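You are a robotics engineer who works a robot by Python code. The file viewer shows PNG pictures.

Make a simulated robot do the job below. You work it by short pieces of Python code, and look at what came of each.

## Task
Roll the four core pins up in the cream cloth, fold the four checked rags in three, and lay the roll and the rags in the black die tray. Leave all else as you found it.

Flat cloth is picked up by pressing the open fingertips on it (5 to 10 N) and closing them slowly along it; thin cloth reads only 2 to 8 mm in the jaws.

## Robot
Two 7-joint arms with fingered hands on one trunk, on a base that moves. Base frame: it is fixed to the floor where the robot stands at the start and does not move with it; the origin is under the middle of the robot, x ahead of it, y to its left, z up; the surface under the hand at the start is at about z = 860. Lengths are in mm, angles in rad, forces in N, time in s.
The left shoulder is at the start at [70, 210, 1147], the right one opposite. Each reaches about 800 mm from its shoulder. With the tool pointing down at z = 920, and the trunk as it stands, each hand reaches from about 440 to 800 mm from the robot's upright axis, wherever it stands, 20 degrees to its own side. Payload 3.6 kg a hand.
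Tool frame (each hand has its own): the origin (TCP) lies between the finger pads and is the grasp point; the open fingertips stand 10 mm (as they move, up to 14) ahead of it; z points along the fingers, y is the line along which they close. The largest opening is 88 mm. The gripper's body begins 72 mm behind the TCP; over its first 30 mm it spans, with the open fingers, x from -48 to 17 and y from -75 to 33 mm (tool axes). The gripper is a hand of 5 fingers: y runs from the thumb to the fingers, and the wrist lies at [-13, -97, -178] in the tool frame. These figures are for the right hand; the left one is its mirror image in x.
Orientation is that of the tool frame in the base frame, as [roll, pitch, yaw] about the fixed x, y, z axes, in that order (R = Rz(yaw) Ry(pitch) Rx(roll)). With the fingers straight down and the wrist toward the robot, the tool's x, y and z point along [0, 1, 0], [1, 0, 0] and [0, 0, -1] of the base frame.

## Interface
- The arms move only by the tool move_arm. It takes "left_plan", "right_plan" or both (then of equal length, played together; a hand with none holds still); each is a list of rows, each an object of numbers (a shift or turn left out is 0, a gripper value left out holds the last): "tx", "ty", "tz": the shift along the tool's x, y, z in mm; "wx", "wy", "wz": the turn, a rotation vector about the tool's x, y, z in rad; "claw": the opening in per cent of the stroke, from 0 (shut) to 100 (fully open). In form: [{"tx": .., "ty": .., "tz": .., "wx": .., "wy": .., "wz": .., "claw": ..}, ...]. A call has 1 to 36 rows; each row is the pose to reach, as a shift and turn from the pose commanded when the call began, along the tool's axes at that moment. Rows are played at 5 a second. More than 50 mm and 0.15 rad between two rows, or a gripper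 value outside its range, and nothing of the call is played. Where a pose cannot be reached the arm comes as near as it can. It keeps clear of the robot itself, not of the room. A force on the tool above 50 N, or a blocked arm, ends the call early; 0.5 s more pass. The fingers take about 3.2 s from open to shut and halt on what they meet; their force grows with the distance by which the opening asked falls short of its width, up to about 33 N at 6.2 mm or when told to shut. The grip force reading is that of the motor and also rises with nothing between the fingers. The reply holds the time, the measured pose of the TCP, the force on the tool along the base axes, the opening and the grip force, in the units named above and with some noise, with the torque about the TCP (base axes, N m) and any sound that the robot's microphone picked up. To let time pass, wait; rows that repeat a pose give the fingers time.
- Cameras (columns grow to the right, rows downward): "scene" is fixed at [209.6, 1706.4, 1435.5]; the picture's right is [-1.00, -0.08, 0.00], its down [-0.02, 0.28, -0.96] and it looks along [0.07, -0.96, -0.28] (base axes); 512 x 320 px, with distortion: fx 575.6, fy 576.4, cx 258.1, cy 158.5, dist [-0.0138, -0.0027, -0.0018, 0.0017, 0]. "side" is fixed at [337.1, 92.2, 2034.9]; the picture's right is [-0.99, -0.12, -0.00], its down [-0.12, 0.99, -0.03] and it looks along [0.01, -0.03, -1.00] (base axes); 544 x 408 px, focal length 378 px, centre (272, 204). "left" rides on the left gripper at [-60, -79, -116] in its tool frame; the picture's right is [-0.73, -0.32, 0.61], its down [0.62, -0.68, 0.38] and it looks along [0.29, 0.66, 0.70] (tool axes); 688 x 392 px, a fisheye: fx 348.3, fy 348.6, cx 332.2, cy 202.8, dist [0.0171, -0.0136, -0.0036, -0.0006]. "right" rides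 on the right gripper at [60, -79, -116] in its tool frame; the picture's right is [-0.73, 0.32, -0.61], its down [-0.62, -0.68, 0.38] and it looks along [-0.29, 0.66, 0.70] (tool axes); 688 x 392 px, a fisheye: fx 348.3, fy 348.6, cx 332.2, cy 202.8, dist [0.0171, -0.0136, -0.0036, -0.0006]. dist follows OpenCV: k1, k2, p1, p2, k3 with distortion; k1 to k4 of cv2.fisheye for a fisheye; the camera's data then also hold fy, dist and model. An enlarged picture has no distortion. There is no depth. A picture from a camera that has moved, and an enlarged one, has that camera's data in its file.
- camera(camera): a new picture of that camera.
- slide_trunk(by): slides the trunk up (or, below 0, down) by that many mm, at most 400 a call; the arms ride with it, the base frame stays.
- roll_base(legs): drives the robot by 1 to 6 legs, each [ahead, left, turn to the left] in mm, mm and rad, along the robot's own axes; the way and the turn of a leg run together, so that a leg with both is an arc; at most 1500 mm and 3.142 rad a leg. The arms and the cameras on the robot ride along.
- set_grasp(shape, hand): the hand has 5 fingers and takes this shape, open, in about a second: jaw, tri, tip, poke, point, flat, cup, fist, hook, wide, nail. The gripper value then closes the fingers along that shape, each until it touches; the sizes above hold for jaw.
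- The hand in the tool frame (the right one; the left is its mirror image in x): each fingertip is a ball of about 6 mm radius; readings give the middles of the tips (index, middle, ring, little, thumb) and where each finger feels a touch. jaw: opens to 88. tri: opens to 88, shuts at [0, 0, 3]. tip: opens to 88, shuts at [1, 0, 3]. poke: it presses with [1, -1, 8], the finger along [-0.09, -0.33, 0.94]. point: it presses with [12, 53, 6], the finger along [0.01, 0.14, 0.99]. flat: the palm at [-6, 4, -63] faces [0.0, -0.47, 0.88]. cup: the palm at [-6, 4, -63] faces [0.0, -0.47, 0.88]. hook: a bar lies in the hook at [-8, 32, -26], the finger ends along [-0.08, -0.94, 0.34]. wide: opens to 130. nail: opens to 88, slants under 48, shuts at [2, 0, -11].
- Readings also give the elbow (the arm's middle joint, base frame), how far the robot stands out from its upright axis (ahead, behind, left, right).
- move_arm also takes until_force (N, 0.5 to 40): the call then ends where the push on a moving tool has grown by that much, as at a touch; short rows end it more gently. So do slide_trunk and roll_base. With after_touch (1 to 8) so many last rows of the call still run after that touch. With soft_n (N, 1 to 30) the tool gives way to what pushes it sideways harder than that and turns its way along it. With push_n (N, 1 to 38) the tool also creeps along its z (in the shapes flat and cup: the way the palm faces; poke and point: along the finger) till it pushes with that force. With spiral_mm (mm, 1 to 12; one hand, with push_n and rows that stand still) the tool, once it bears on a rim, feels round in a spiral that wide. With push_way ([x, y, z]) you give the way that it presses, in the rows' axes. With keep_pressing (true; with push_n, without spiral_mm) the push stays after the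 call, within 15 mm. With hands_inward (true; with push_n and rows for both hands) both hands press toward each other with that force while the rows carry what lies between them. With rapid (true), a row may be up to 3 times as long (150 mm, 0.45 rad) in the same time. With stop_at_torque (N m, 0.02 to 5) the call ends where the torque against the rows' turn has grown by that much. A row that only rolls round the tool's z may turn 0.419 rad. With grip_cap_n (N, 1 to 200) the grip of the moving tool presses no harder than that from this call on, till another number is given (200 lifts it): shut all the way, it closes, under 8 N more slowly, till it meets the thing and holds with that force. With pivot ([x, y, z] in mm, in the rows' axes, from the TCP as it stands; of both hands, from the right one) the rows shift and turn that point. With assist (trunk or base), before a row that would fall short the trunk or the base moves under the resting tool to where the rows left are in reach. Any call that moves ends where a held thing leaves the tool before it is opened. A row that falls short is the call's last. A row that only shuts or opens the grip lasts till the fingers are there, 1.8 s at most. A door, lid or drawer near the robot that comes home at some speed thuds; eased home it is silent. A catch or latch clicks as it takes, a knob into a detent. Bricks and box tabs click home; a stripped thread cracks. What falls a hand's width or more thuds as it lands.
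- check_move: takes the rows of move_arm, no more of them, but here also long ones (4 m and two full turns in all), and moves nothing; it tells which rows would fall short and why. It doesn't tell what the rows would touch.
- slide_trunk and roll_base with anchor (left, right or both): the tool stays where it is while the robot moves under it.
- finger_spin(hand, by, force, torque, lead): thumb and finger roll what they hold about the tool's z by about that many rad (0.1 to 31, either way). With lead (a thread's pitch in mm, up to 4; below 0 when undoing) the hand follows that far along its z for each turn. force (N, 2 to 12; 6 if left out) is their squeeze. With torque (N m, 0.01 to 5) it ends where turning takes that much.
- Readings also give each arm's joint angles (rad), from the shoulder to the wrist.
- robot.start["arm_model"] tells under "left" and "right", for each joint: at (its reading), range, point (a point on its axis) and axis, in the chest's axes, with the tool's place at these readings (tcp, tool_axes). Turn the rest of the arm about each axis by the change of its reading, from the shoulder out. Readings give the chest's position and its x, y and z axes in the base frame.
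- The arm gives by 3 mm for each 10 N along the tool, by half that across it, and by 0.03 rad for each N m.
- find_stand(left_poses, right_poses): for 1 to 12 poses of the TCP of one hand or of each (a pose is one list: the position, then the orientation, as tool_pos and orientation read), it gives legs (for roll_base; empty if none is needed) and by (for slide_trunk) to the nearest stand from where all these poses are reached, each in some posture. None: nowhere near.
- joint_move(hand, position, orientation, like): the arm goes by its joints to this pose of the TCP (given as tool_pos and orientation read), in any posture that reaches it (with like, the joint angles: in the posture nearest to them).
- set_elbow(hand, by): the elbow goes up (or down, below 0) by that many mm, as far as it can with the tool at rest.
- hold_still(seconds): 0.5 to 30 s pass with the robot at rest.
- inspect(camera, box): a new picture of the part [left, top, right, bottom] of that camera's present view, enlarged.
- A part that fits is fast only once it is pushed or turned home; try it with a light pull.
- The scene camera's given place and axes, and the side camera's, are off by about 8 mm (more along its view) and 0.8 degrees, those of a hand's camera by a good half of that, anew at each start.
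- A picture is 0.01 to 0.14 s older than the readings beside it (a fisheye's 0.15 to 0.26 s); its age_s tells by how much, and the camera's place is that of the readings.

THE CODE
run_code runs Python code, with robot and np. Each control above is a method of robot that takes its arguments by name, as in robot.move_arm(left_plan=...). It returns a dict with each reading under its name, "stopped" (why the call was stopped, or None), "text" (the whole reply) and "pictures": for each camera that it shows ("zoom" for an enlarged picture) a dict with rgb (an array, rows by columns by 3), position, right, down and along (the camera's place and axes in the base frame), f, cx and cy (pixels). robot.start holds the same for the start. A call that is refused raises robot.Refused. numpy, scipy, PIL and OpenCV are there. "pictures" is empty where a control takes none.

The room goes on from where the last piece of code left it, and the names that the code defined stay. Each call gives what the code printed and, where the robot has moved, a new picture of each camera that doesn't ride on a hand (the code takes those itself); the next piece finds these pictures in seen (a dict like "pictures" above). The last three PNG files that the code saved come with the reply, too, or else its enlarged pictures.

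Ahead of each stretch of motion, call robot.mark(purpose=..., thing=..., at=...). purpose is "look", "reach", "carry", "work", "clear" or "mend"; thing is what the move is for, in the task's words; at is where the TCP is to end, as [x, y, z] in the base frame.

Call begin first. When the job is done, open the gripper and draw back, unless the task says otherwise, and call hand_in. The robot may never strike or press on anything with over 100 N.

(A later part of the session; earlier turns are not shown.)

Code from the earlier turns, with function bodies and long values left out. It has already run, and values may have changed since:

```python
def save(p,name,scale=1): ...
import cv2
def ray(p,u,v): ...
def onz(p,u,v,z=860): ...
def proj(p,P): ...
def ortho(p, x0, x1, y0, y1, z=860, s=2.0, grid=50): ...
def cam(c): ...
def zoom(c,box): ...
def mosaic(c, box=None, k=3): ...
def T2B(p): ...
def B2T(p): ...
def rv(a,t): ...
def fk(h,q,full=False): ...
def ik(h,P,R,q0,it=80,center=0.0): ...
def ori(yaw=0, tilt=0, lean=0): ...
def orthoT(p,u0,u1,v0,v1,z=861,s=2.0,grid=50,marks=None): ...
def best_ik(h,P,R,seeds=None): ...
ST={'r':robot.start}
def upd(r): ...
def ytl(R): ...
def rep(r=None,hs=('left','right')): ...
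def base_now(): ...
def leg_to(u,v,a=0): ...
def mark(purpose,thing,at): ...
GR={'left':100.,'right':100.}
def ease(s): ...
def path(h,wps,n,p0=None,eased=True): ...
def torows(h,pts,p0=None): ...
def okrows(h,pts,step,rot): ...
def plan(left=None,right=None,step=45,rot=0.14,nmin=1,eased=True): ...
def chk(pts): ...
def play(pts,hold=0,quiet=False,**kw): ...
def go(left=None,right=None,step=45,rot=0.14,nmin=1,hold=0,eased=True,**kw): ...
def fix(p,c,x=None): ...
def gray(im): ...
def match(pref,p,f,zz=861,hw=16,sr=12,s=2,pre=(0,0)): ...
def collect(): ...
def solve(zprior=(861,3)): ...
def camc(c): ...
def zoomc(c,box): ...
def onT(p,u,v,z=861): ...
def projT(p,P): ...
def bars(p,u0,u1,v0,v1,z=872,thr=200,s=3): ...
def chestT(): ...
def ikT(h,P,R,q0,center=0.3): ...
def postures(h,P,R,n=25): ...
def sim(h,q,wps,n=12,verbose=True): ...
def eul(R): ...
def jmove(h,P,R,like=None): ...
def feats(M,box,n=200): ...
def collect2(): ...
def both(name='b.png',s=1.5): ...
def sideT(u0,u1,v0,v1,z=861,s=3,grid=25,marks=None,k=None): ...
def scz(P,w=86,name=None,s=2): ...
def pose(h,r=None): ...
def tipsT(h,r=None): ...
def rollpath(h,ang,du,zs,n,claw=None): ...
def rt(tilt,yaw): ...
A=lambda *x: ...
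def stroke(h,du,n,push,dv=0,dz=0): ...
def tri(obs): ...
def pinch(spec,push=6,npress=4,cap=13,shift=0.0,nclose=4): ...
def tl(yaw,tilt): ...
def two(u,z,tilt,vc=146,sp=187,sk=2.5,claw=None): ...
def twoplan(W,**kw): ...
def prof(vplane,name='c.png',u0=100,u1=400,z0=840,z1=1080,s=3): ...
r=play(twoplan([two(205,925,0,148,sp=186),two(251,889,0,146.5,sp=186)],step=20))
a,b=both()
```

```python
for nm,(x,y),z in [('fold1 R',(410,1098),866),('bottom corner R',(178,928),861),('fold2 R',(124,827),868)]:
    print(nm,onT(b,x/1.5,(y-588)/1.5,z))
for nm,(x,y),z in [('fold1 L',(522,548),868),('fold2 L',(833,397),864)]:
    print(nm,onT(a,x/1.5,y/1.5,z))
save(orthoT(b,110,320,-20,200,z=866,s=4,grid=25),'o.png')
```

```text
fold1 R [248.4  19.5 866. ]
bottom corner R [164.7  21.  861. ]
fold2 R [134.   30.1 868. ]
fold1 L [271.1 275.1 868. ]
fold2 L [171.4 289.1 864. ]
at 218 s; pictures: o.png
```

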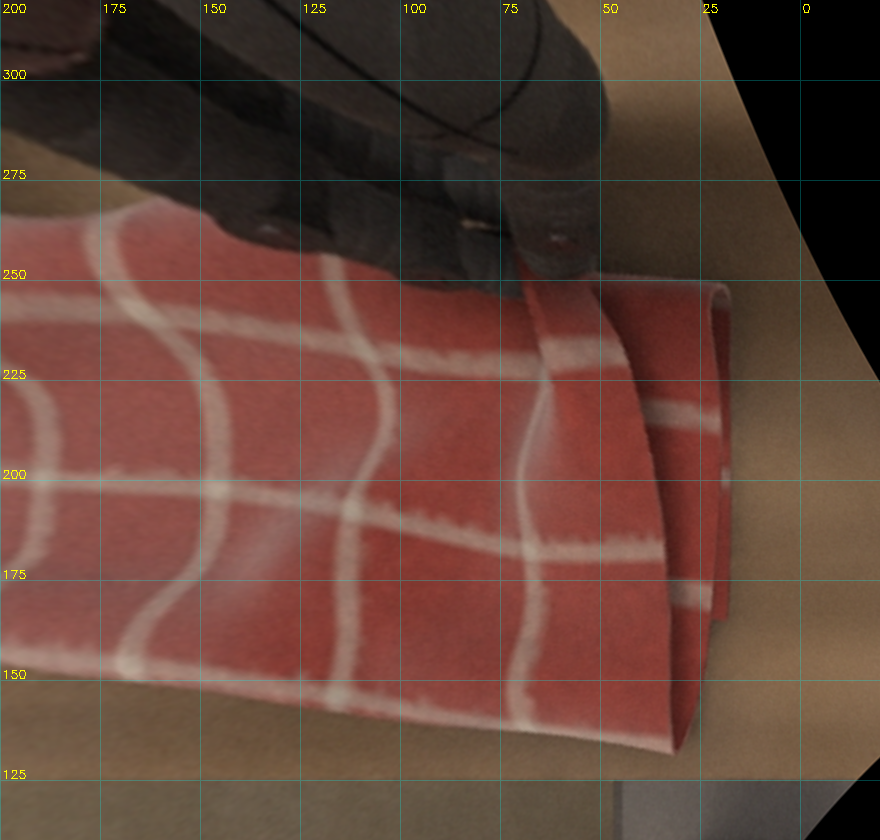

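```python
# relative test: base now at -190; blue stand would be at -95 => shift u by -95
d=-95
W=[two(497+d,871,0,151,sp=208),two(440+d,945,0,151),two(310+d,1025,10,151),two(215+d,1027,25,151),two(172+d,965,30,151),two(210+d,925,15,151),two(256+d,889,0,151)]
pts=twoplan(W,step=45); print(len(pts['left'])); c=chk(pts)
save(sideT(130,560,290,640,s=2.5,grid=25),'s.png')
```

```text
24
check: every row is in reach
left fingertips at the last pose, as now bent (base frame): [[131.0, 253.0, 886.0], [144.0, 258.0, 888.0], [157.0, 261.0, 888.0], [170.0, 261.0, 899.0], [135.0, 263.0, 889.0]]
right fingertips at the last pose, as now bent (base frame): [[145.0, 83.0, 886.0], [159.0, 83.0, 886.0], [173.0, 81.0, 888.0], [186.0, 84.0, 899.0], [149.0, 72.0, 889.0]]
at 218 s; pictures: scene, side, s.png
```

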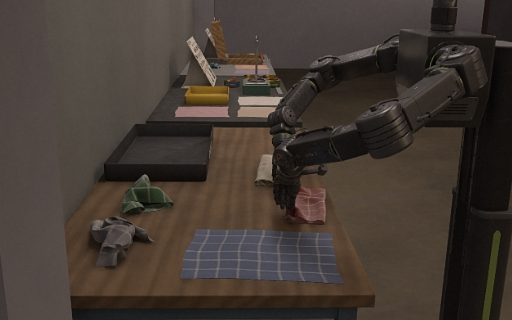

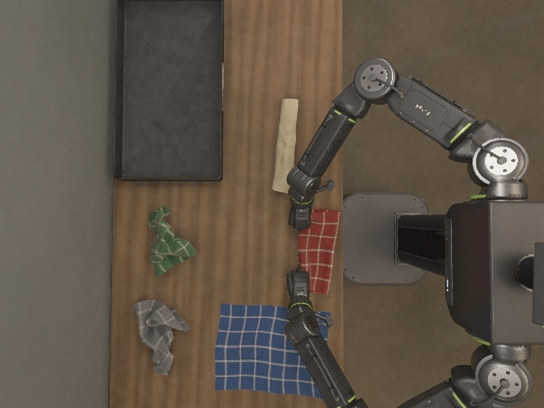

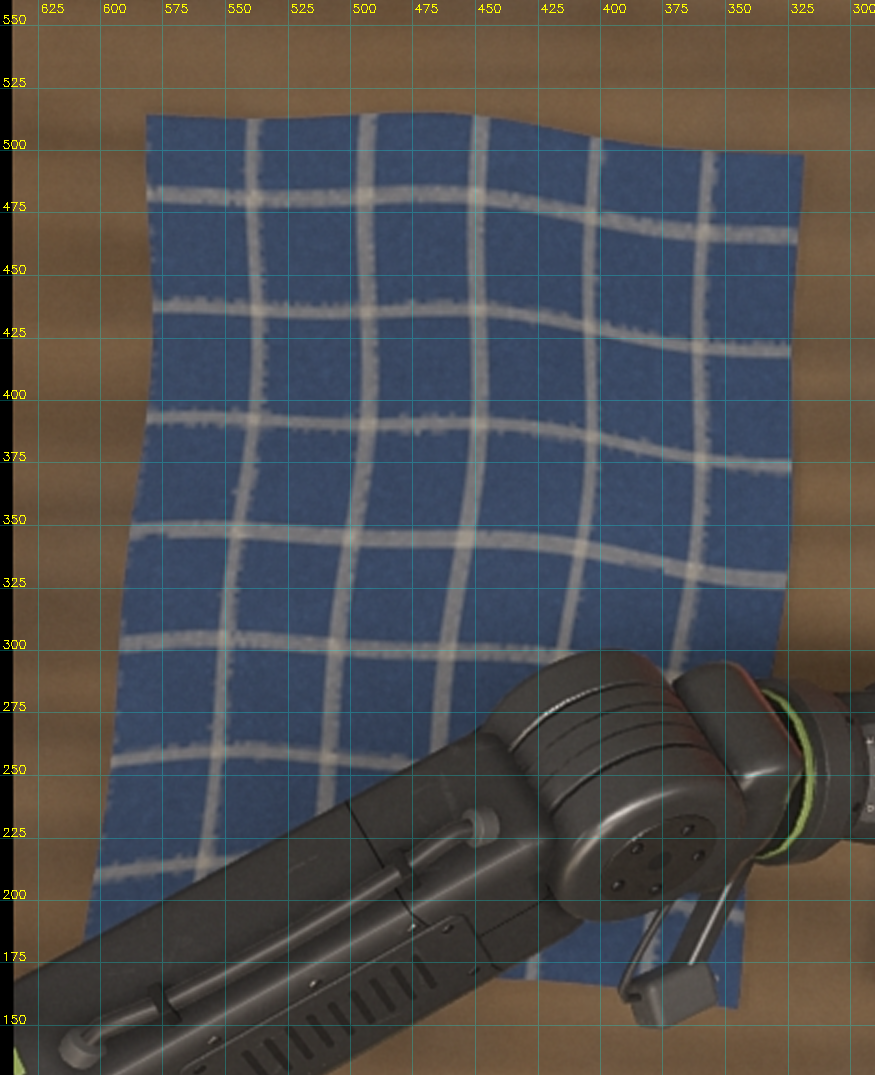

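```python
mark('clear','red checked rag',[404,251,925])
pl,Rl=pose('left'); pr,Rr=pose('right')
pts={'left':[(pl+A(5,0,-5)*min(1,k/3),Rl,35*k/5) for k in range(1,6)],'right':[(pr+A(2,0,-5)*min(1,k/3),Rr,35*k/5) for k in range(1,6)]}
GR['left']=GR['right']=35
pts['left']+=path('left',[(pl+A(12,0,22),Rl),(A(404,251,925),ori(-90,-2.5))],8,p0=(pts['left'][-1][0],Rl))
pts['right']+=path('right',[(pr+A(10,0,22),Rr),(A(390,42,925),ori(90,-2.5))],8,p0=(pts['right'][-1][0],Rr))
GR['left']=GR['right']=0
r=play(pts)
save(sideT(110,330,-10,320,s=3,grid=25),'s.png')
prof(285,z1=980)
a,b=both()
```

```text
t 222.5 stopped: None
  left [404.3 250.8 924.4] ytl [-90.2  -2.5   0. ] F [-0.9 -0.9 -0.5] w 29.2 gf 0.2 q [1.23, 0.45, -1.49, 0.94, 2.04, -1.07, -1.32]
  right [389.7  42.2 924.2] ytl [89.9 -2.3  0.2] F [ 0.1  0.2 -0.1] w 29.4 gf 0.1 q [1.25, 0.52, -1.55, 1.06, 2.07, -1.02, -1.29]
  | left joints allow a turn about the tool's z of: [0.349, -0.698] | right joints allow a turn about the tool's z of: [0.524, -0.524]
at 222 s; pictures: scene, side, s.png, c.png, b.png
```

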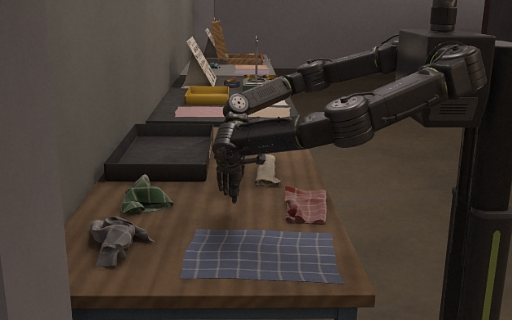

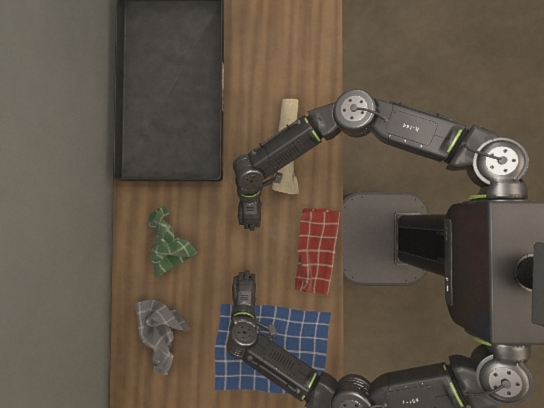

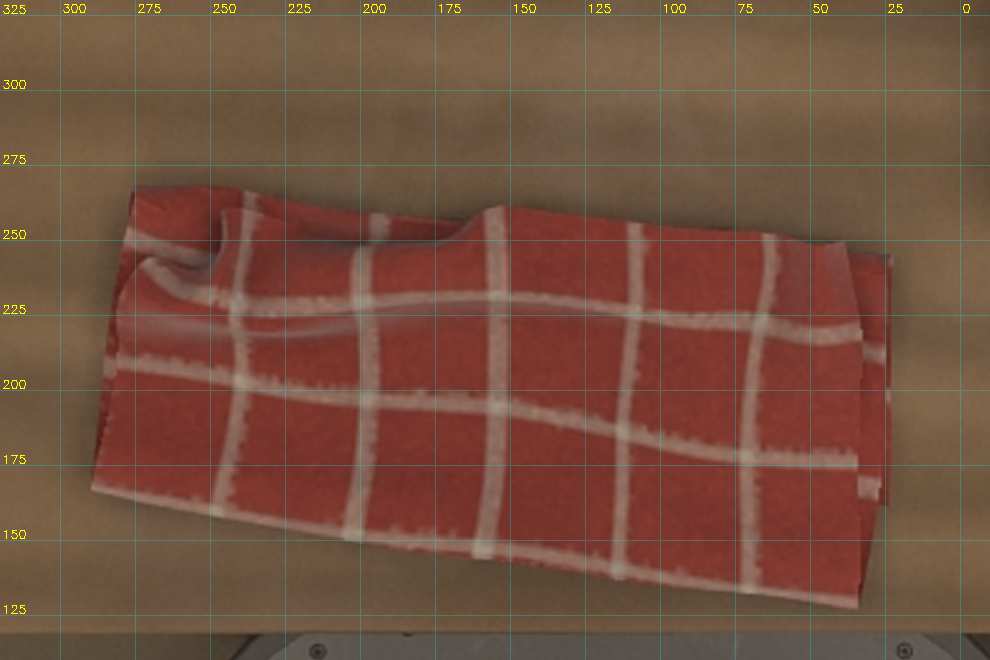

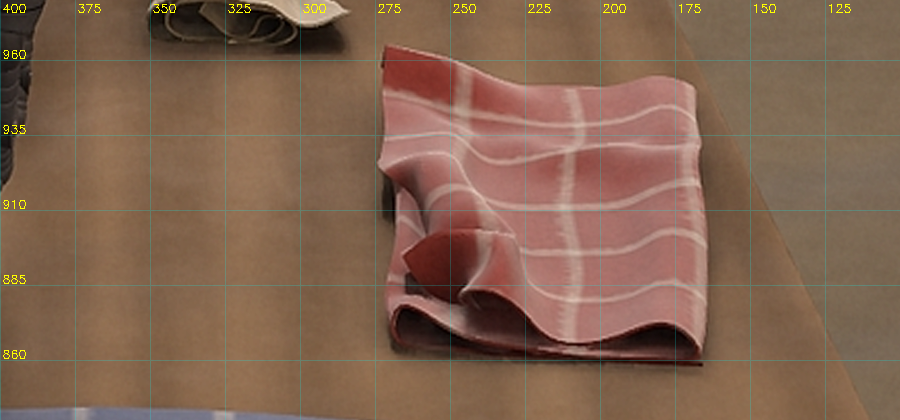

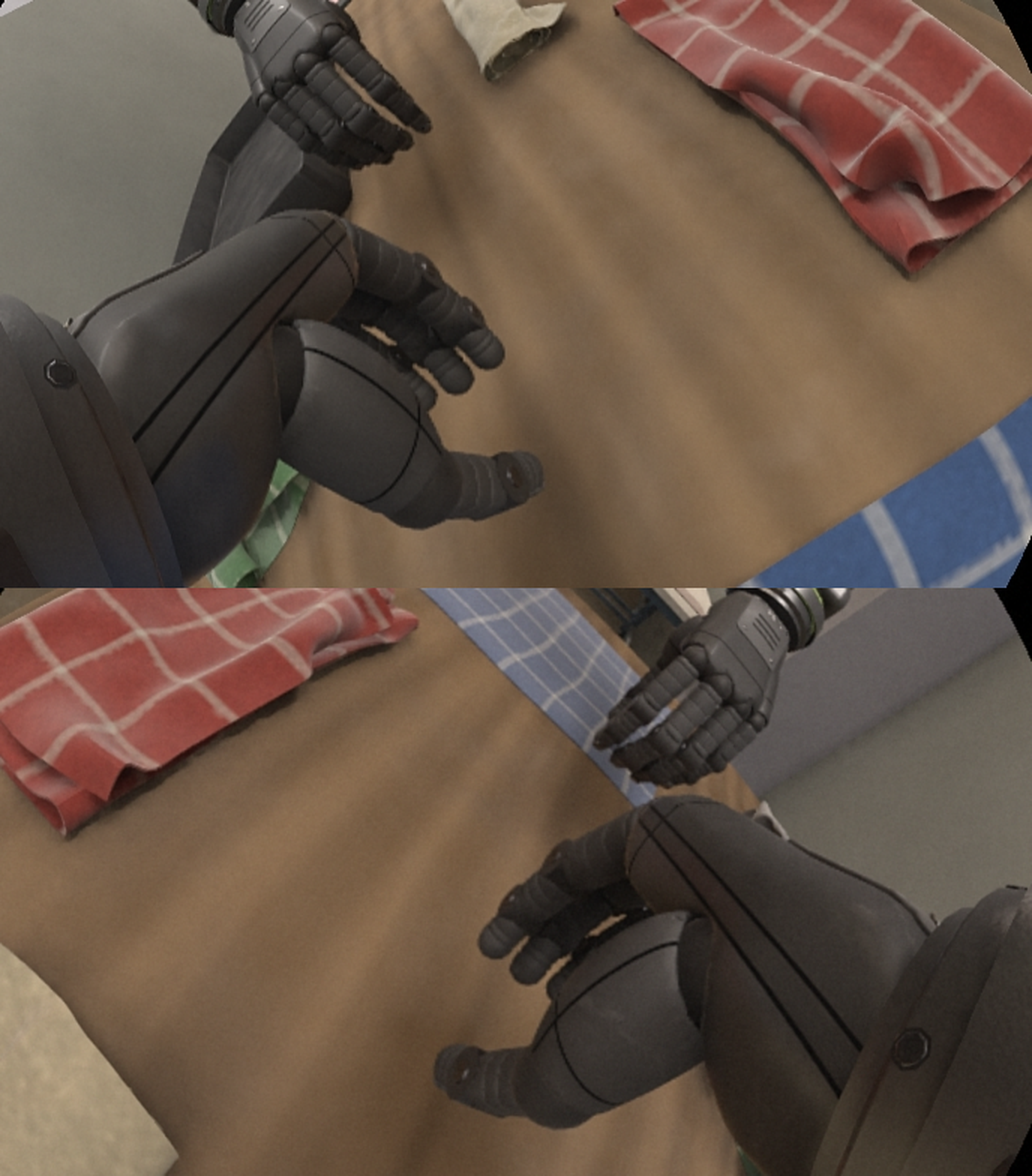

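```python
mark('reach','blue checked rag',[499,555,925])
r=upd(robot.roll_base(legs=[leg_to(-95,455)])); rep(r); print(base_now())
a,b=camc('left'),camc('right')
save(np.hstack([orthoT(a,440,540,500,620,z=862,s=4,grid=10),orthoT(b,440,540,290,410,z=862,s=4,grid=10)]),'o.png')
```

```text
t 225.3 stopped: None
  left [498.9 553.6 924.8] ytl [-90.3  -2.5   0. ] F [-0.6 -0.5 -0.4] w 29.2 gf 0.2 q [1.23, 0.45, -1.49, 0.95, 2.04, -1.07, -1.32]
  right [484.2 344.8 924.4] ytl [89.8 -2.3  0.2] F [-0.2  0.7  0.1] w 29.4 gf 0.1 q [1.25, 0.52, -1.55, 1.06, 2.07, -1.02, -1.29]
(np.float64(-98.52387645758725), np.float64(454.860171665722), np.float64(0.00033525325407568474))
at 225 s; pictures: scene, side, o.png
```

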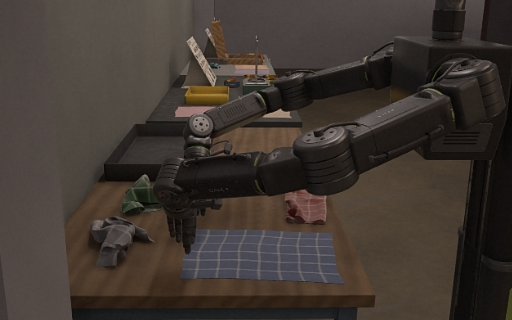

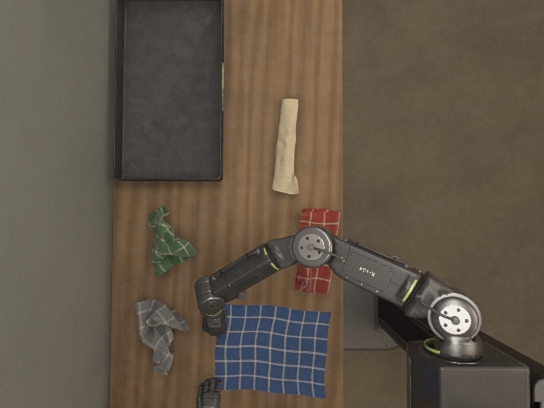

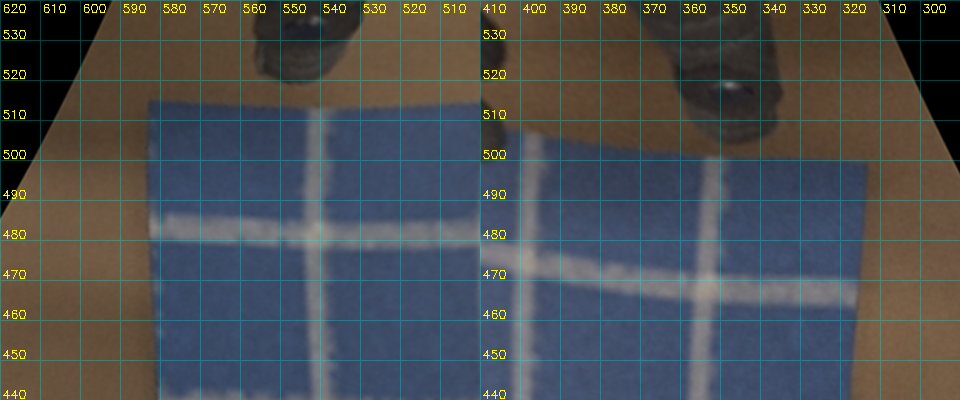

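```python
mark('reach','blue checked rag',[500,555,870])
PL,PR=A(500,555,870.5),A(486,345,870.5)
r=go(left=[(PL+A(0,0,2),ori(-90,-2.5))],right=[(PR+A(0,0,2),ori(90,-2.5))],step=18,quiet=True)
r=pinch({'left':(PL,ori(-90,-2.5)),'right':(PR,ori(90,-2.5))},shift=0.8,npress=4,cap=14,push=8,nclose=7)
def tipz(name='t.png'):
    zl=zoomc('left',[250,190,450,360]); zr=zoomc('right',[238,190,438,360])
    save(np.hstack([zl['rgb'],zr['rgb']]),name,1.2); return zl,zr
zl,zr=tipz()
```

```text
t 229.9 stopped: None
  left [500.  543.1 867.9] ytl [-89.8  -2.5   0.1] F [-1.9  0.4  8.3] w 0.0 gf 14.2 q [1.13, 0.32, -1.44, 0.73, 2.03, -1.05, -1.45]
  right [485.6 357.4 867.6] ytl [90.3 -2.8 -0.1] F [ 0.3 -0.9  6. ] w 0.0 gf 14.0 q [1.13, 0.4, -1.5, 0.86, 2.06, -1.01, -1.43]
  | left_mean force: [-1.21, 1.77, 7.82] | right_mean force: [0.16, -1.44, 6.71] | left joints allow a turn about the tool's z of: [0.175, -0.524] | right joints allow a turn about the tool's z of: [0.524, -0.349]
at 230 s; pictures: scene, side, t.png
```

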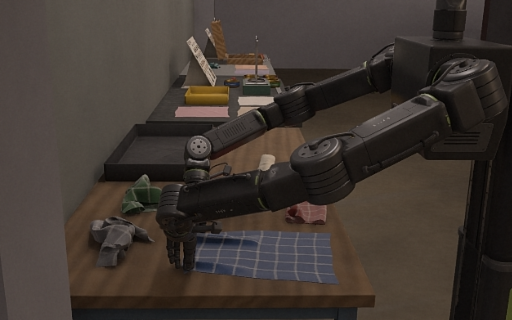

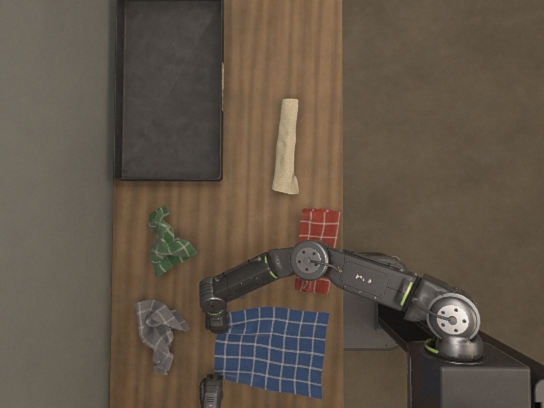

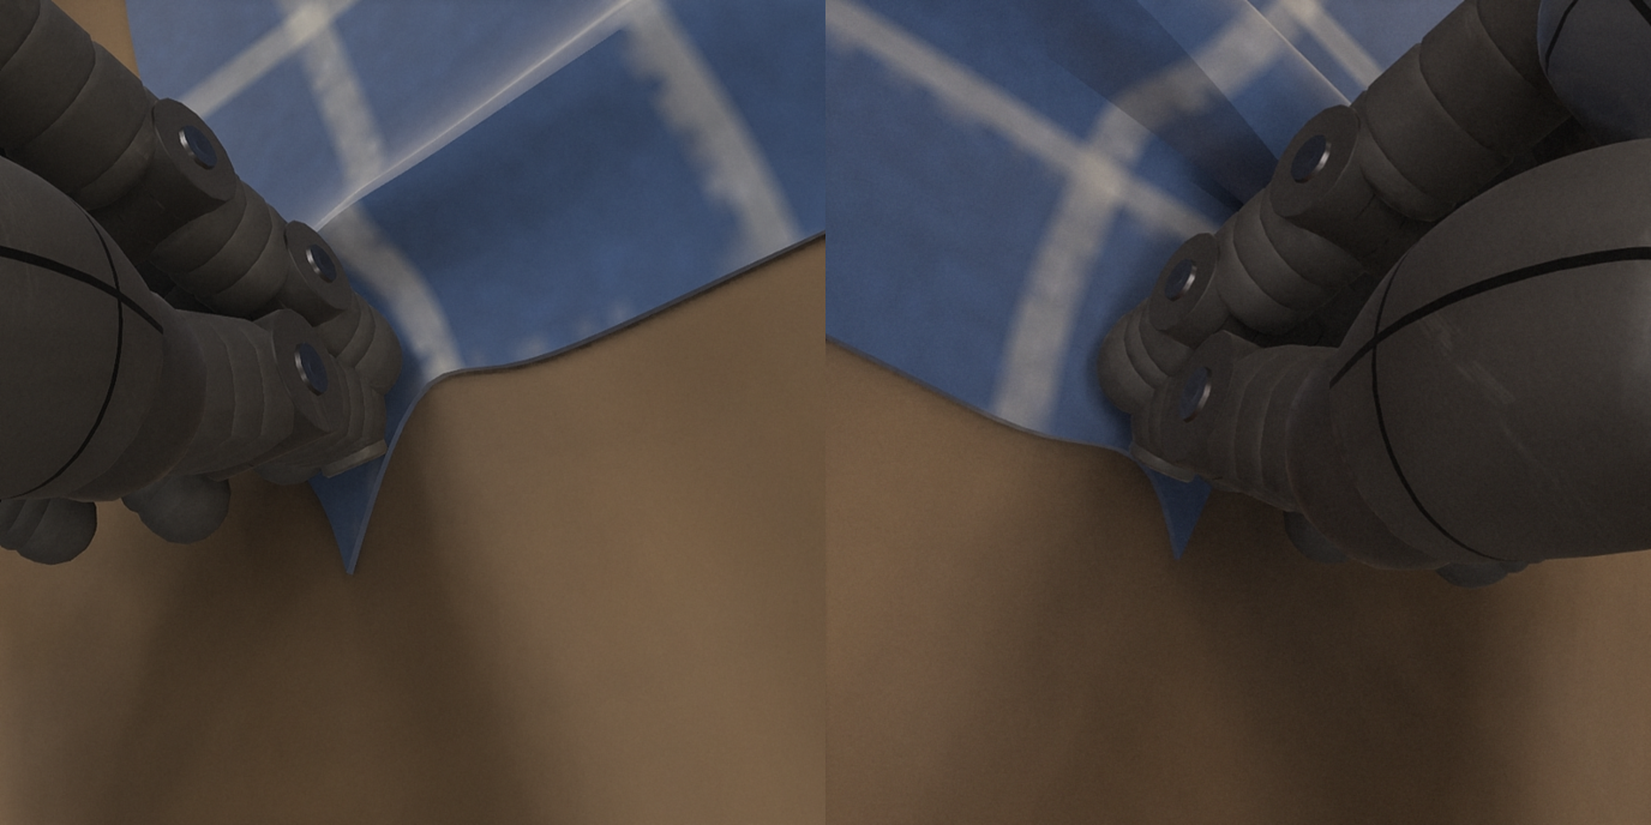

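```python
print(r['text'])
print(tipsT('left'),tipsT('right'))
save(sideT(380,560,290,640,s=2.5,grid=25),'s.png')
a,b=both()
```

```text
time_s: 229.9
left_tool_pos: [433.4, 597.6, 871.2]
left_orientation: [3.098, -0.002, 0.12]
left_wrist_force: [-1.9, 0.2, 8.3]
left_mean force: [-1.21, 1.77, 7.82]
left_ft_torque: [0.13, -0.03, 0.03]
left_grip_width: 0.0
left_finger_force: 14.2
left_shape: jaw
left_fingertips: [[-4.1, 1.2, 3.5], [9.7, -1.0, 4.5], [22.0, -2.1, 0.3], [34.9, 1.1, -9.9], [1.8, -3.8, 3.4]]
left_joint angles: [1.131, 0.321, -1.443, 0.728, 2.026, -1.054, -1.452]
left_elbow: [161.0, 759.0, 1145.0]
right_tool_pos: [440.7, 411.5, 870.0]
right_orientation: [3.093, 0.002, -3.02]
right_wrist_force: [0.4, -0.9, 6.0]
right_mean force: [0.16, -1.44, 6.71]
right_ft_torque: [-0.04, 0.0, 0.03]
right_grip_width: 0.0
right_finger_force: 14.0
right_shape: jaw
right_fingertips: [[5.7, 1.2, 3.4], [-9.1, 0.1, 2.7], [-22.6, -1.9, 1.6], [-35.0, -0.5, -9.9], [-2.0, -2.3, 1.9]]
right_joint angles: [1.134, 0.403, -1.499, 0.859, 2.061, -1.009, -1.429]
right_elbow: [223.0, 178.0, 1147.0]
left joints allow a turn about the tool's z of: [0.175, -0.524]
right joints allow a turn about the tool's z of: [0.524, -0.349]
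trunk travel left (down, up): [-805.0, 135.0]
robot x, y, heading: [-150.8, 440.3, 0.117]
stands out: [650.0, 270.0, 350.0, 370.0]
chest position: [-144.9, 441.5, 1268.8]
chest axes: [[0.9933, 0.1153, -0.0017], [-0.1153, 0.9933, 0.0001], [0.0017, 0.0001, 1.0]]
[[495.9 541.7 867.7]
 [509.7 543.9 866.7]
 [522.  545.2 870.9]
 [534.9 542.5 881.2]
 [501.8 546.7 867.6]] [[479.9 358.7 866.7]
 [494.7 357.7 867.3]
 [508.2 355.7 868.4]
 [520.6 356.6 879.9]
 [487.6 355.2 868. ]]
at 230 s; pictures: s.png, b.png
```

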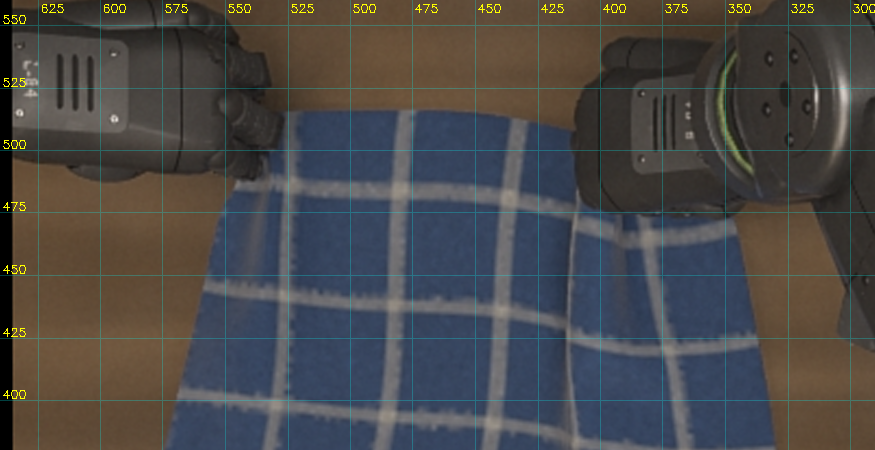

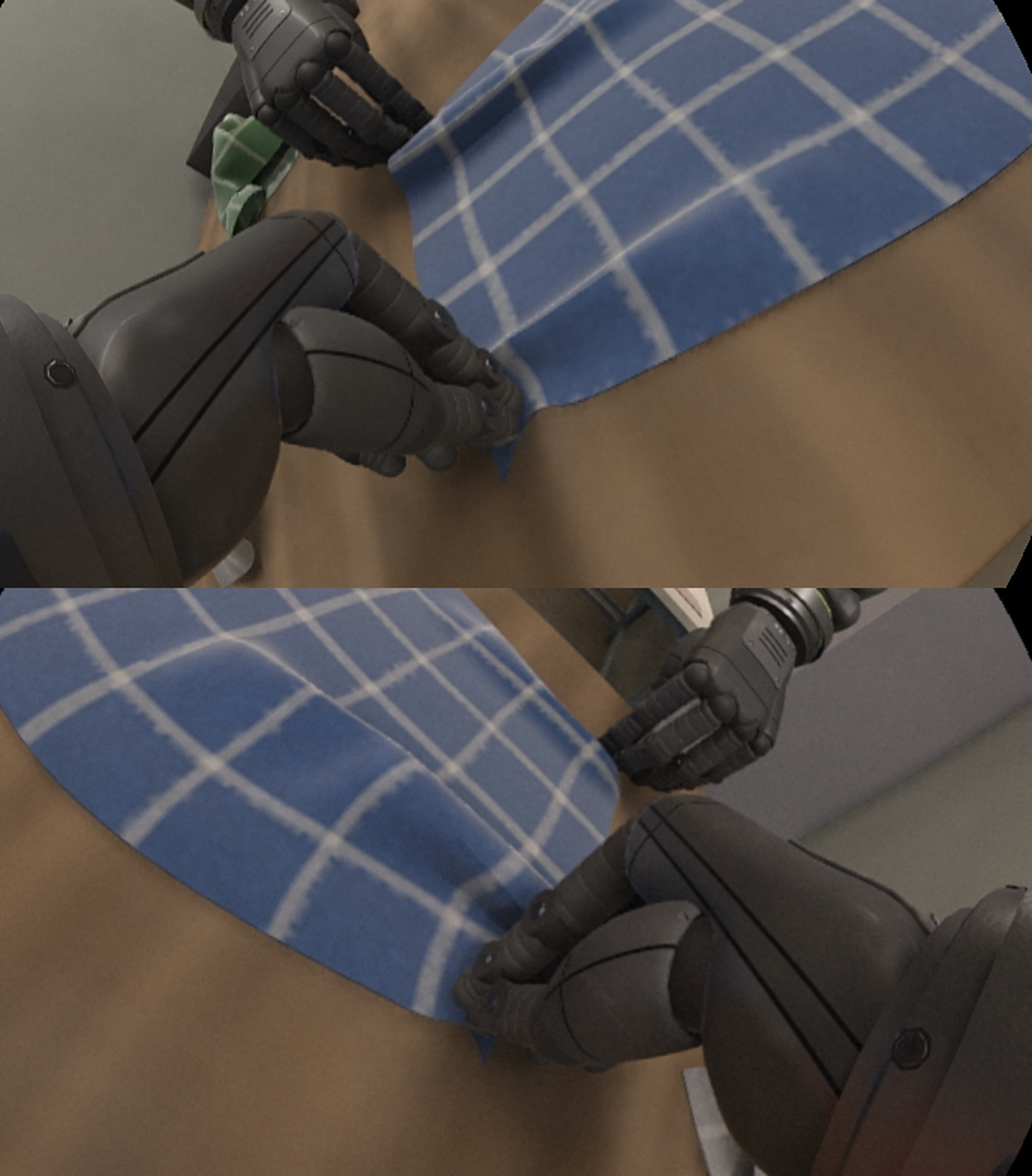

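```python
seenr=[]
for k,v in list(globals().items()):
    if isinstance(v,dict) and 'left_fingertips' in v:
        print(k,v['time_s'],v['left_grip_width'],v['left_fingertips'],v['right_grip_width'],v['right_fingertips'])
print(ST.keys())
import linecache
ks=[k for k in linecache.cache.keys() if 'site-packages' not in k and '/lib/' not in k]
print(ks[-70:])
```

```text
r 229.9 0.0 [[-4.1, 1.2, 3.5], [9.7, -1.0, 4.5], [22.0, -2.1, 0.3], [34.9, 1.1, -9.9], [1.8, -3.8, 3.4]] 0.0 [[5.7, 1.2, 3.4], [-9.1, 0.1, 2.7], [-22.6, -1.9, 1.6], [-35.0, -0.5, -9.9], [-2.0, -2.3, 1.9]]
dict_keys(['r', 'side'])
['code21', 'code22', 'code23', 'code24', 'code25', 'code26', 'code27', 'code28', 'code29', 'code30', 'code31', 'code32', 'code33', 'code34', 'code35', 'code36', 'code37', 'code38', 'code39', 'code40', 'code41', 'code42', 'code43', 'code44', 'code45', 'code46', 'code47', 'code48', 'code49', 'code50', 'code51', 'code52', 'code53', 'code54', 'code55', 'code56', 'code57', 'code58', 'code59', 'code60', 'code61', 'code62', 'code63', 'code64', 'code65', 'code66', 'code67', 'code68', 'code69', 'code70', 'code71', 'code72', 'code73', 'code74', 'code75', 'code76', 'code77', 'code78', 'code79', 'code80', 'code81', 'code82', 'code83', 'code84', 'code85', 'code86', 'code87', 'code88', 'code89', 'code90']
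at 230 s; pictures: none, as the robot has not moved
```

```python
mark('mend','blue checked rag',[500,555,870])
pl,_=pose('left'); pr,_=pose('right')
PL,PR=A(500,555,869.5),A(486,345,869.5)
pts={'left':[(pl+(PL-pl)*k/7,ori(-90,-2.5),35*k/7) for k in range(1,8)]+[(PL,ori(-90,-1.8),35),(PL,ori(-90,-1),35)],
     'right':[(pr+(PR-pr)*k/7,ori(90,-2.5),35*k/7) for k in range(1,8)]+[(PR,ori(90,-1.8),35),(PR,ori(90,-1),35)]}
r=play(pts,hold=2,push_n=7)
def tipinfo():
    r=ST['r']
    for h in ('left','right'):
        print(h,'tips',r[h+'_fingertips'],'\n',tipsT(h),'torque',B2T(r[h+'_ft_torque'])*100,[k for k in r if 'touch' in k or 'feel' in k])
tipinfo()
zl,zr=tipz(); a,b=both()
```

```text
t 233.0 stopped: None
  left [500.2 554.8 870.6] ytl [-89.8  -0.9   0. ] F [-0.6  0.2  2.8] w 31.5 gf 0.1 q [1.14, 0.35, -1.45, 0.75, 2.0, -1.06, -1.43]
  right [485.8 345.4 869.8] ytl [89.8 -1.   0. ] F [0.3 0.5 1.1] w 32.2 gf 0.1 q [1.14, 0.43, -1.51, 0.89, 2.03, -1.01, -1.4]
  | left_mean force: [-0.89, -0.62, 2.65] | left_touch: [-, -, -, -, [-2.2, -26.6, 9.6]] | right_mean force: [0.9, 0.1, 0.54] | left joints allow a turn about the tool's z of: [0.175, -0.524] | right joints allow a turn about the tool's z of: [0.524, -0.349]
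left tips [[-4.9, 20.9, 3.1], [9.2, 20.9, 2.9], [22.6, 22.4, 0.2], [35.3, 23.2, -9.9], [0.9, -23.9, 2.6]] 
 [[495.3 533.8 867.8]
 [509.4 533.8 868. ]
 [522.8 532.4 870.7]
 [535.5 531.8 880.9]
 [501.  578.6 867.6]] torque [11.3 -6.4  6. ] ['left_touch']
right tips [[5.2, 20.5, 2.4], [-8.6, 21.0, 2.7], [-23.9, 21.5, -0.2], [-36.0, 23.7, -9.6], [-0.1, -22.4, 1.8]] 
 [[480.7 366.  867.8]
 [494.5 366.4 867.5]
 [509.8 366.8 870.4]
 [521.9 368.8 879.8]
 [485.8 323.  867.6]] torque [-5.3  6.7  5. ] ['left_touch']
at 233 s; pictures: scene, side, t.png, b.png
```

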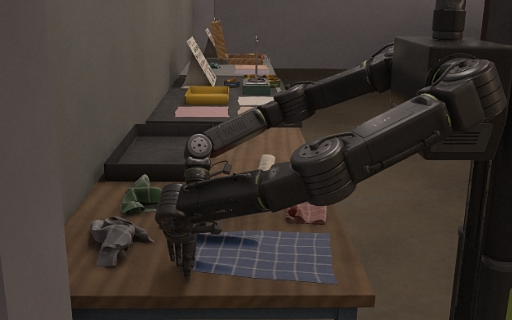

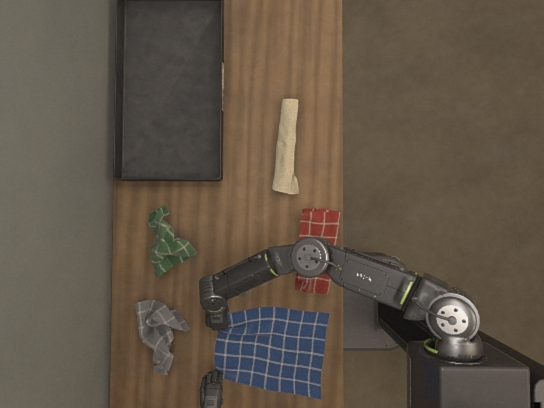

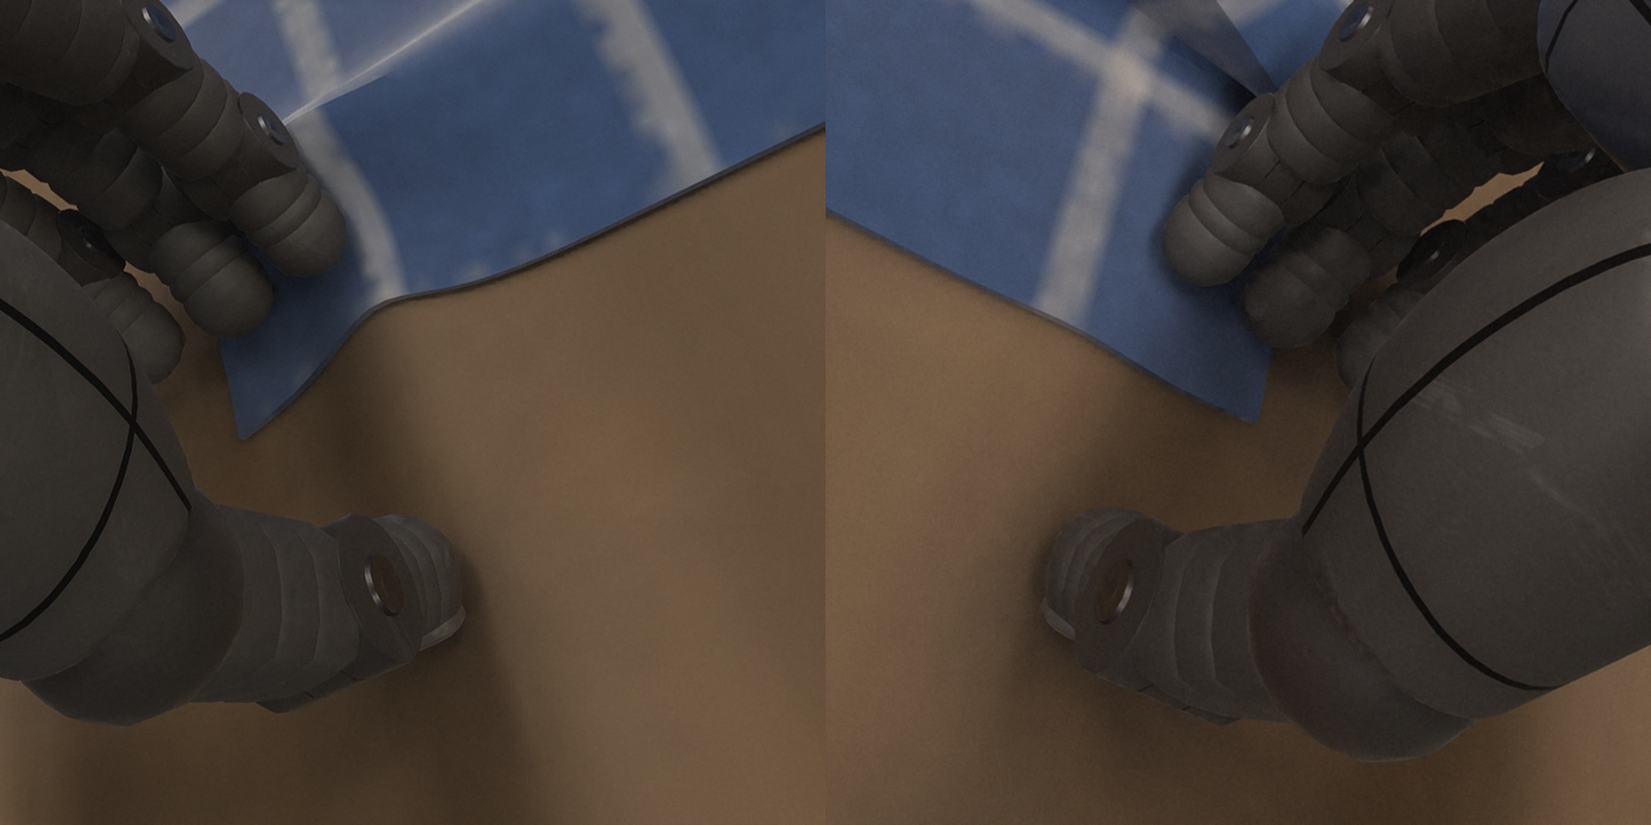

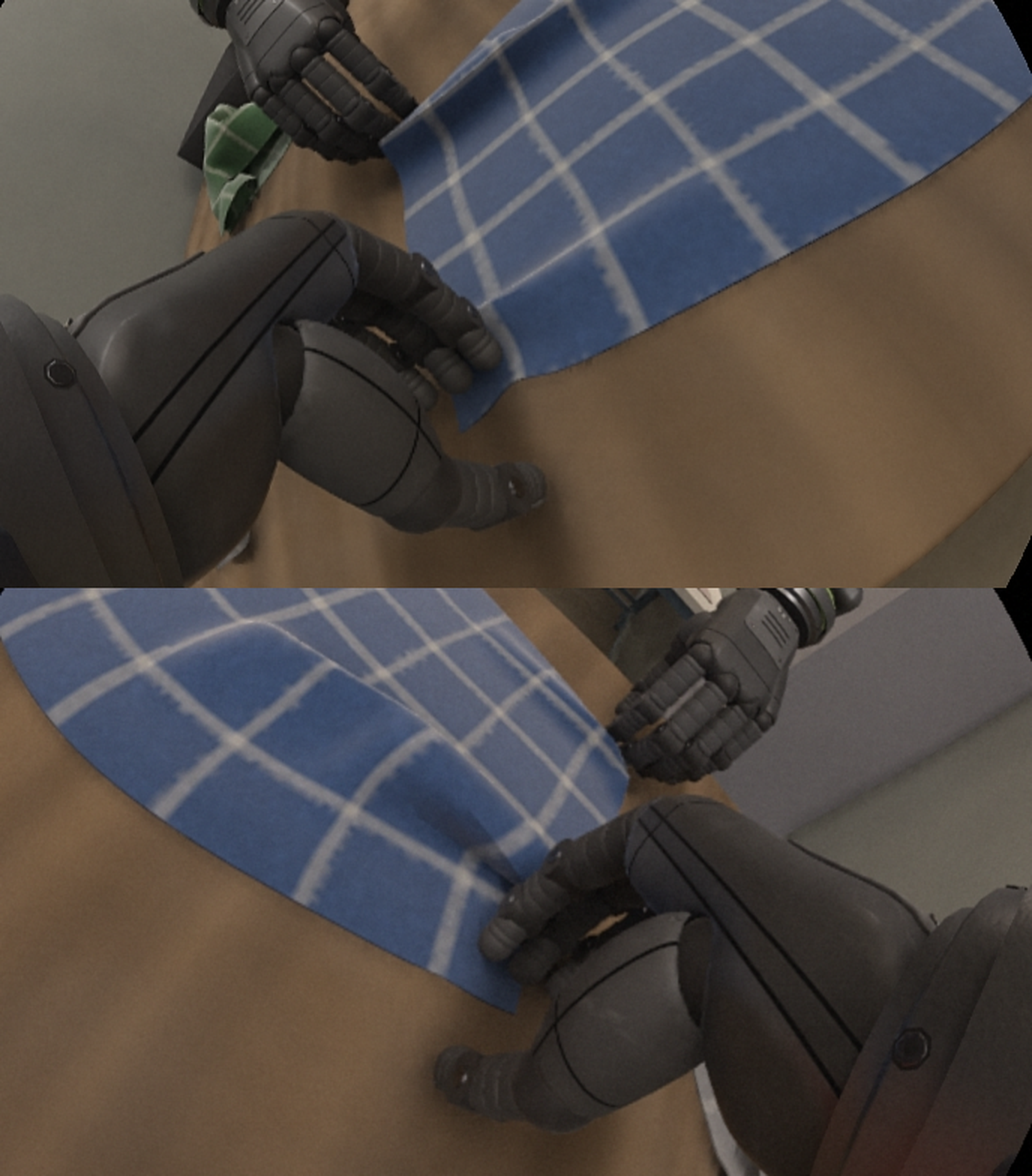

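```python
mark('mend','blue checked rag',[486,309,871])
pl,pr=A(500,555,870.3),A(486,345,870.0)
dl,dr=A(0,12,0),A(0,-36,0)
pts={'left':[(pl,ori(-90,3),35)]*3+[(pl+dl*k/5,ori(-90,3),35) for k in range(1,6)],
     'right':[(pr,ori(90,3),35)]*3+[(pr+dr*k/5,ori(90,3),35) for k in range(1,6)]}
r=play(pts,push_n=4)
tipinfo()
a,b=both()
save(np.hstack([orthoT(a,440,540,490,610,z=862,s=4,grid=10),orthoT(b,440,540,290,410,z=862,s=4,grid=10)]),'o.png')
```

```text
t 235.2 stopped: None
  left [499.8 566.1 871.4] ytl [-90.4   2.7   0.1] F [-0.8 -0.9  2.8] w 31.0 gf 0.0 q [1.16, 0.36, -1.48, 0.78, 1.95, -1.07, -1.39]
  right [485.8 309.1 871.3] ytl [89.9  3.1  0.2] F [0.4 0.6 1.4] w 32.2 gf 0.0 q [1.16, 0.48, -1.52, 0.91, 1.98, -1.05, -1.38]
  | left joints allow a turn about the tool's z of: [0.175, -0.524] | right joints allow a turn about the tool's z of: [0.524, -0.349]
left tips [[-4.9, 20.9, 3.1], [9.2, 20.9, 2.9], [22.6, 22.4, 0.2], [35.3, 23.2, -9.9], [-0.1, -21.3, 3.2]] 
 [[494.8 545.4 867.3]
 [508.9 545.3 867.5]
 [522.2 543.6 870.2]
 [534.9 542.2 880.3]
 [499.8 587.5 869.2]] torque [-0.9 -7.9  3. ] []
right tips [[5.2, 20.5, 2.4], [-9.9, 22.1, 3.2], [-23.9, 21.5, -0.2], [-36.0, 23.7, -9.6], [-0.1, -22.4, 1.8]] 
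 [[480.6 329.4 867.8]
 [495.7 330.9 866.9]
 [509.7 330.5 870.2]
 [521.9 333.2 879.4]
 [485.8 286.6 870.7]] torque [3.1 0.6 1. ] []
at 235 s; pictures: scene, side, b.png, o.png
```

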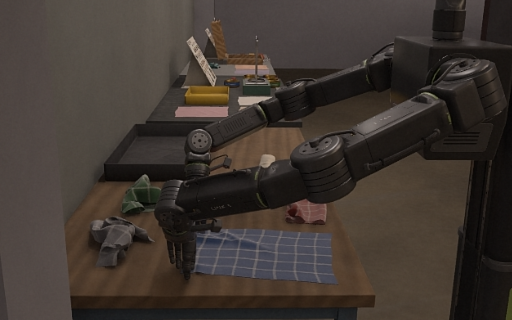

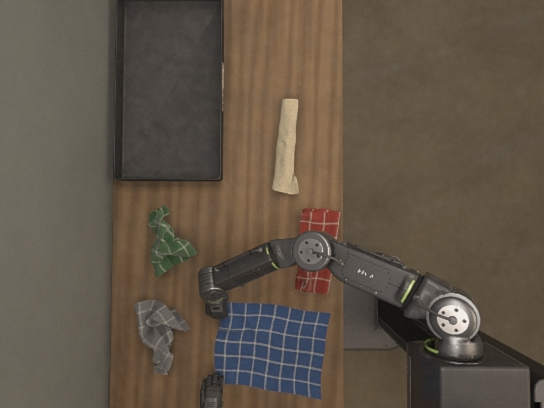

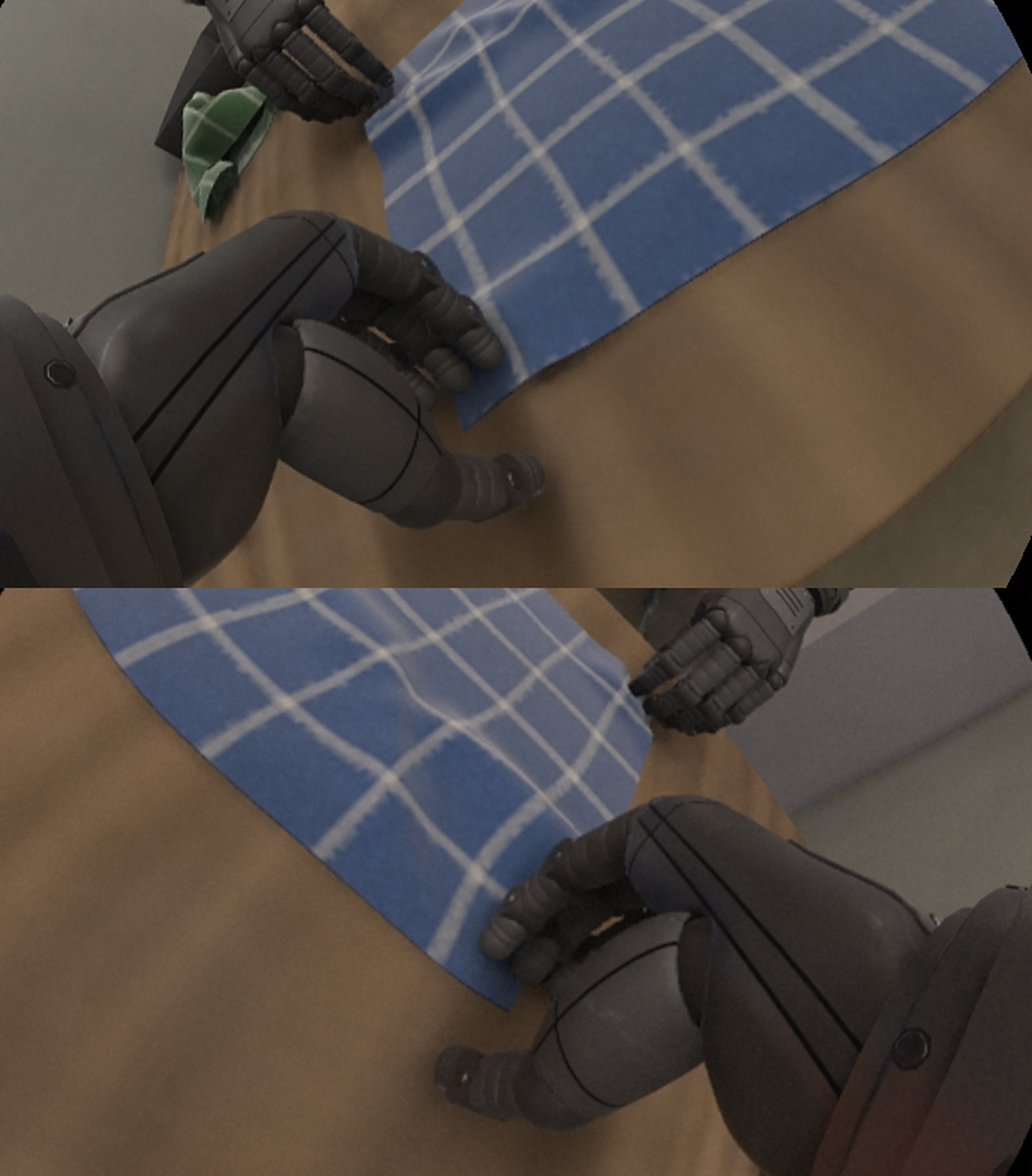

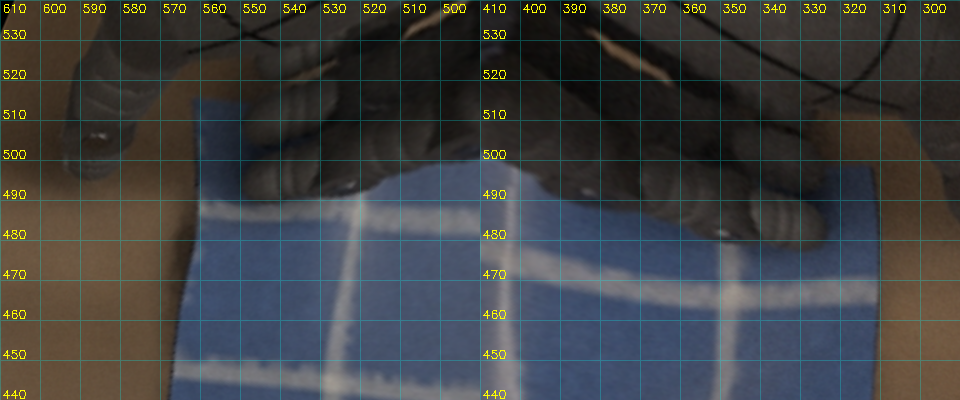

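```python
mark('reach','blue checked rag',[501,533,870])
PL,PR=A(501,533,870),A(484.5,340,869.5)
pl,_=pose('left'); pr,_=pose('right')
r=go(left=[(pl+A(0,-2,10),ori(-90,2)),(PL+A(0,2,11),ori(-90,0)),(PL+A(0,0,1),ori(-90,0))],right=[(pr+A(0,2,10),ori(90,2)),(PR+A(0,-2,11),ori(90,0)),(PR+A(0,0,1),ori(90,0))],nmin=6,quiet=True)
r=play({'left':[(PL,ori(-90,0),35)]*5,'right':[(PR,ori(90,0),35)]*5},push_n=8)
tipinfo()
zl,zr=tipz()
```

```text
t 238.7 stopped: None
  left [500.9 533.  866.4] ytl [-89.7  -0.1  -0.1] F [-1.   1.2  9.9] w 31.8 gf 0.0 q [1.13, 0.28, -1.44, 0.71, 1.96, -1.06, -1.4]
  right [484.6 340.1 867.9] ytl [89.8 -0.2 -0.2] F [ 1.  -0.4  6.6] w 30.0 gf 0.0 q [1.13, 0.44, -1.48, 0.9, 1.99, -1.02, -1.38]
  | left_mean force: [-0.87, 0.66, 7.92] | right_mean force: [0.61, -0.03, 8.04] | left joints allow a turn about the tool's z of: [0.175, -0.524] | right joints allow a turn about the tool's z of: [0.524, -0.349]
left tips [[-4.6, 21.3, 2.8], [9.2, 20.9, 2.9], [22.6, 22.4, 0.2], [35.3, 23.2, -9.9], [-0.1, -21.3, 3.2]] 
 [[496.5 511.7 867.6]
 [510.3 512.2 867.5]
 [523.7 510.7 870.2]
 [536.4 510.  880.3]
 [500.7 554.3 867.2]] torque [12.  -9.5 10. ] []
right tips [[5.2, 20.5, 2.4], [-9.4, 20.9, 4.1], [-23.9, 21.5, -0.2], [-36.0, 23.7, -9.6], [0.0, -22.1, 3.3]] 
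 [[479.5 360.6 868.2]
 [494.1 361.  866.5]
 [508.5 361.5 870.9]
 [520.6 363.7 880.3]
 [484.5 318.  867.1]] torque [-11.2  -0.7   2. ] []
at 239 s; pictures: scene, side, t.png
```

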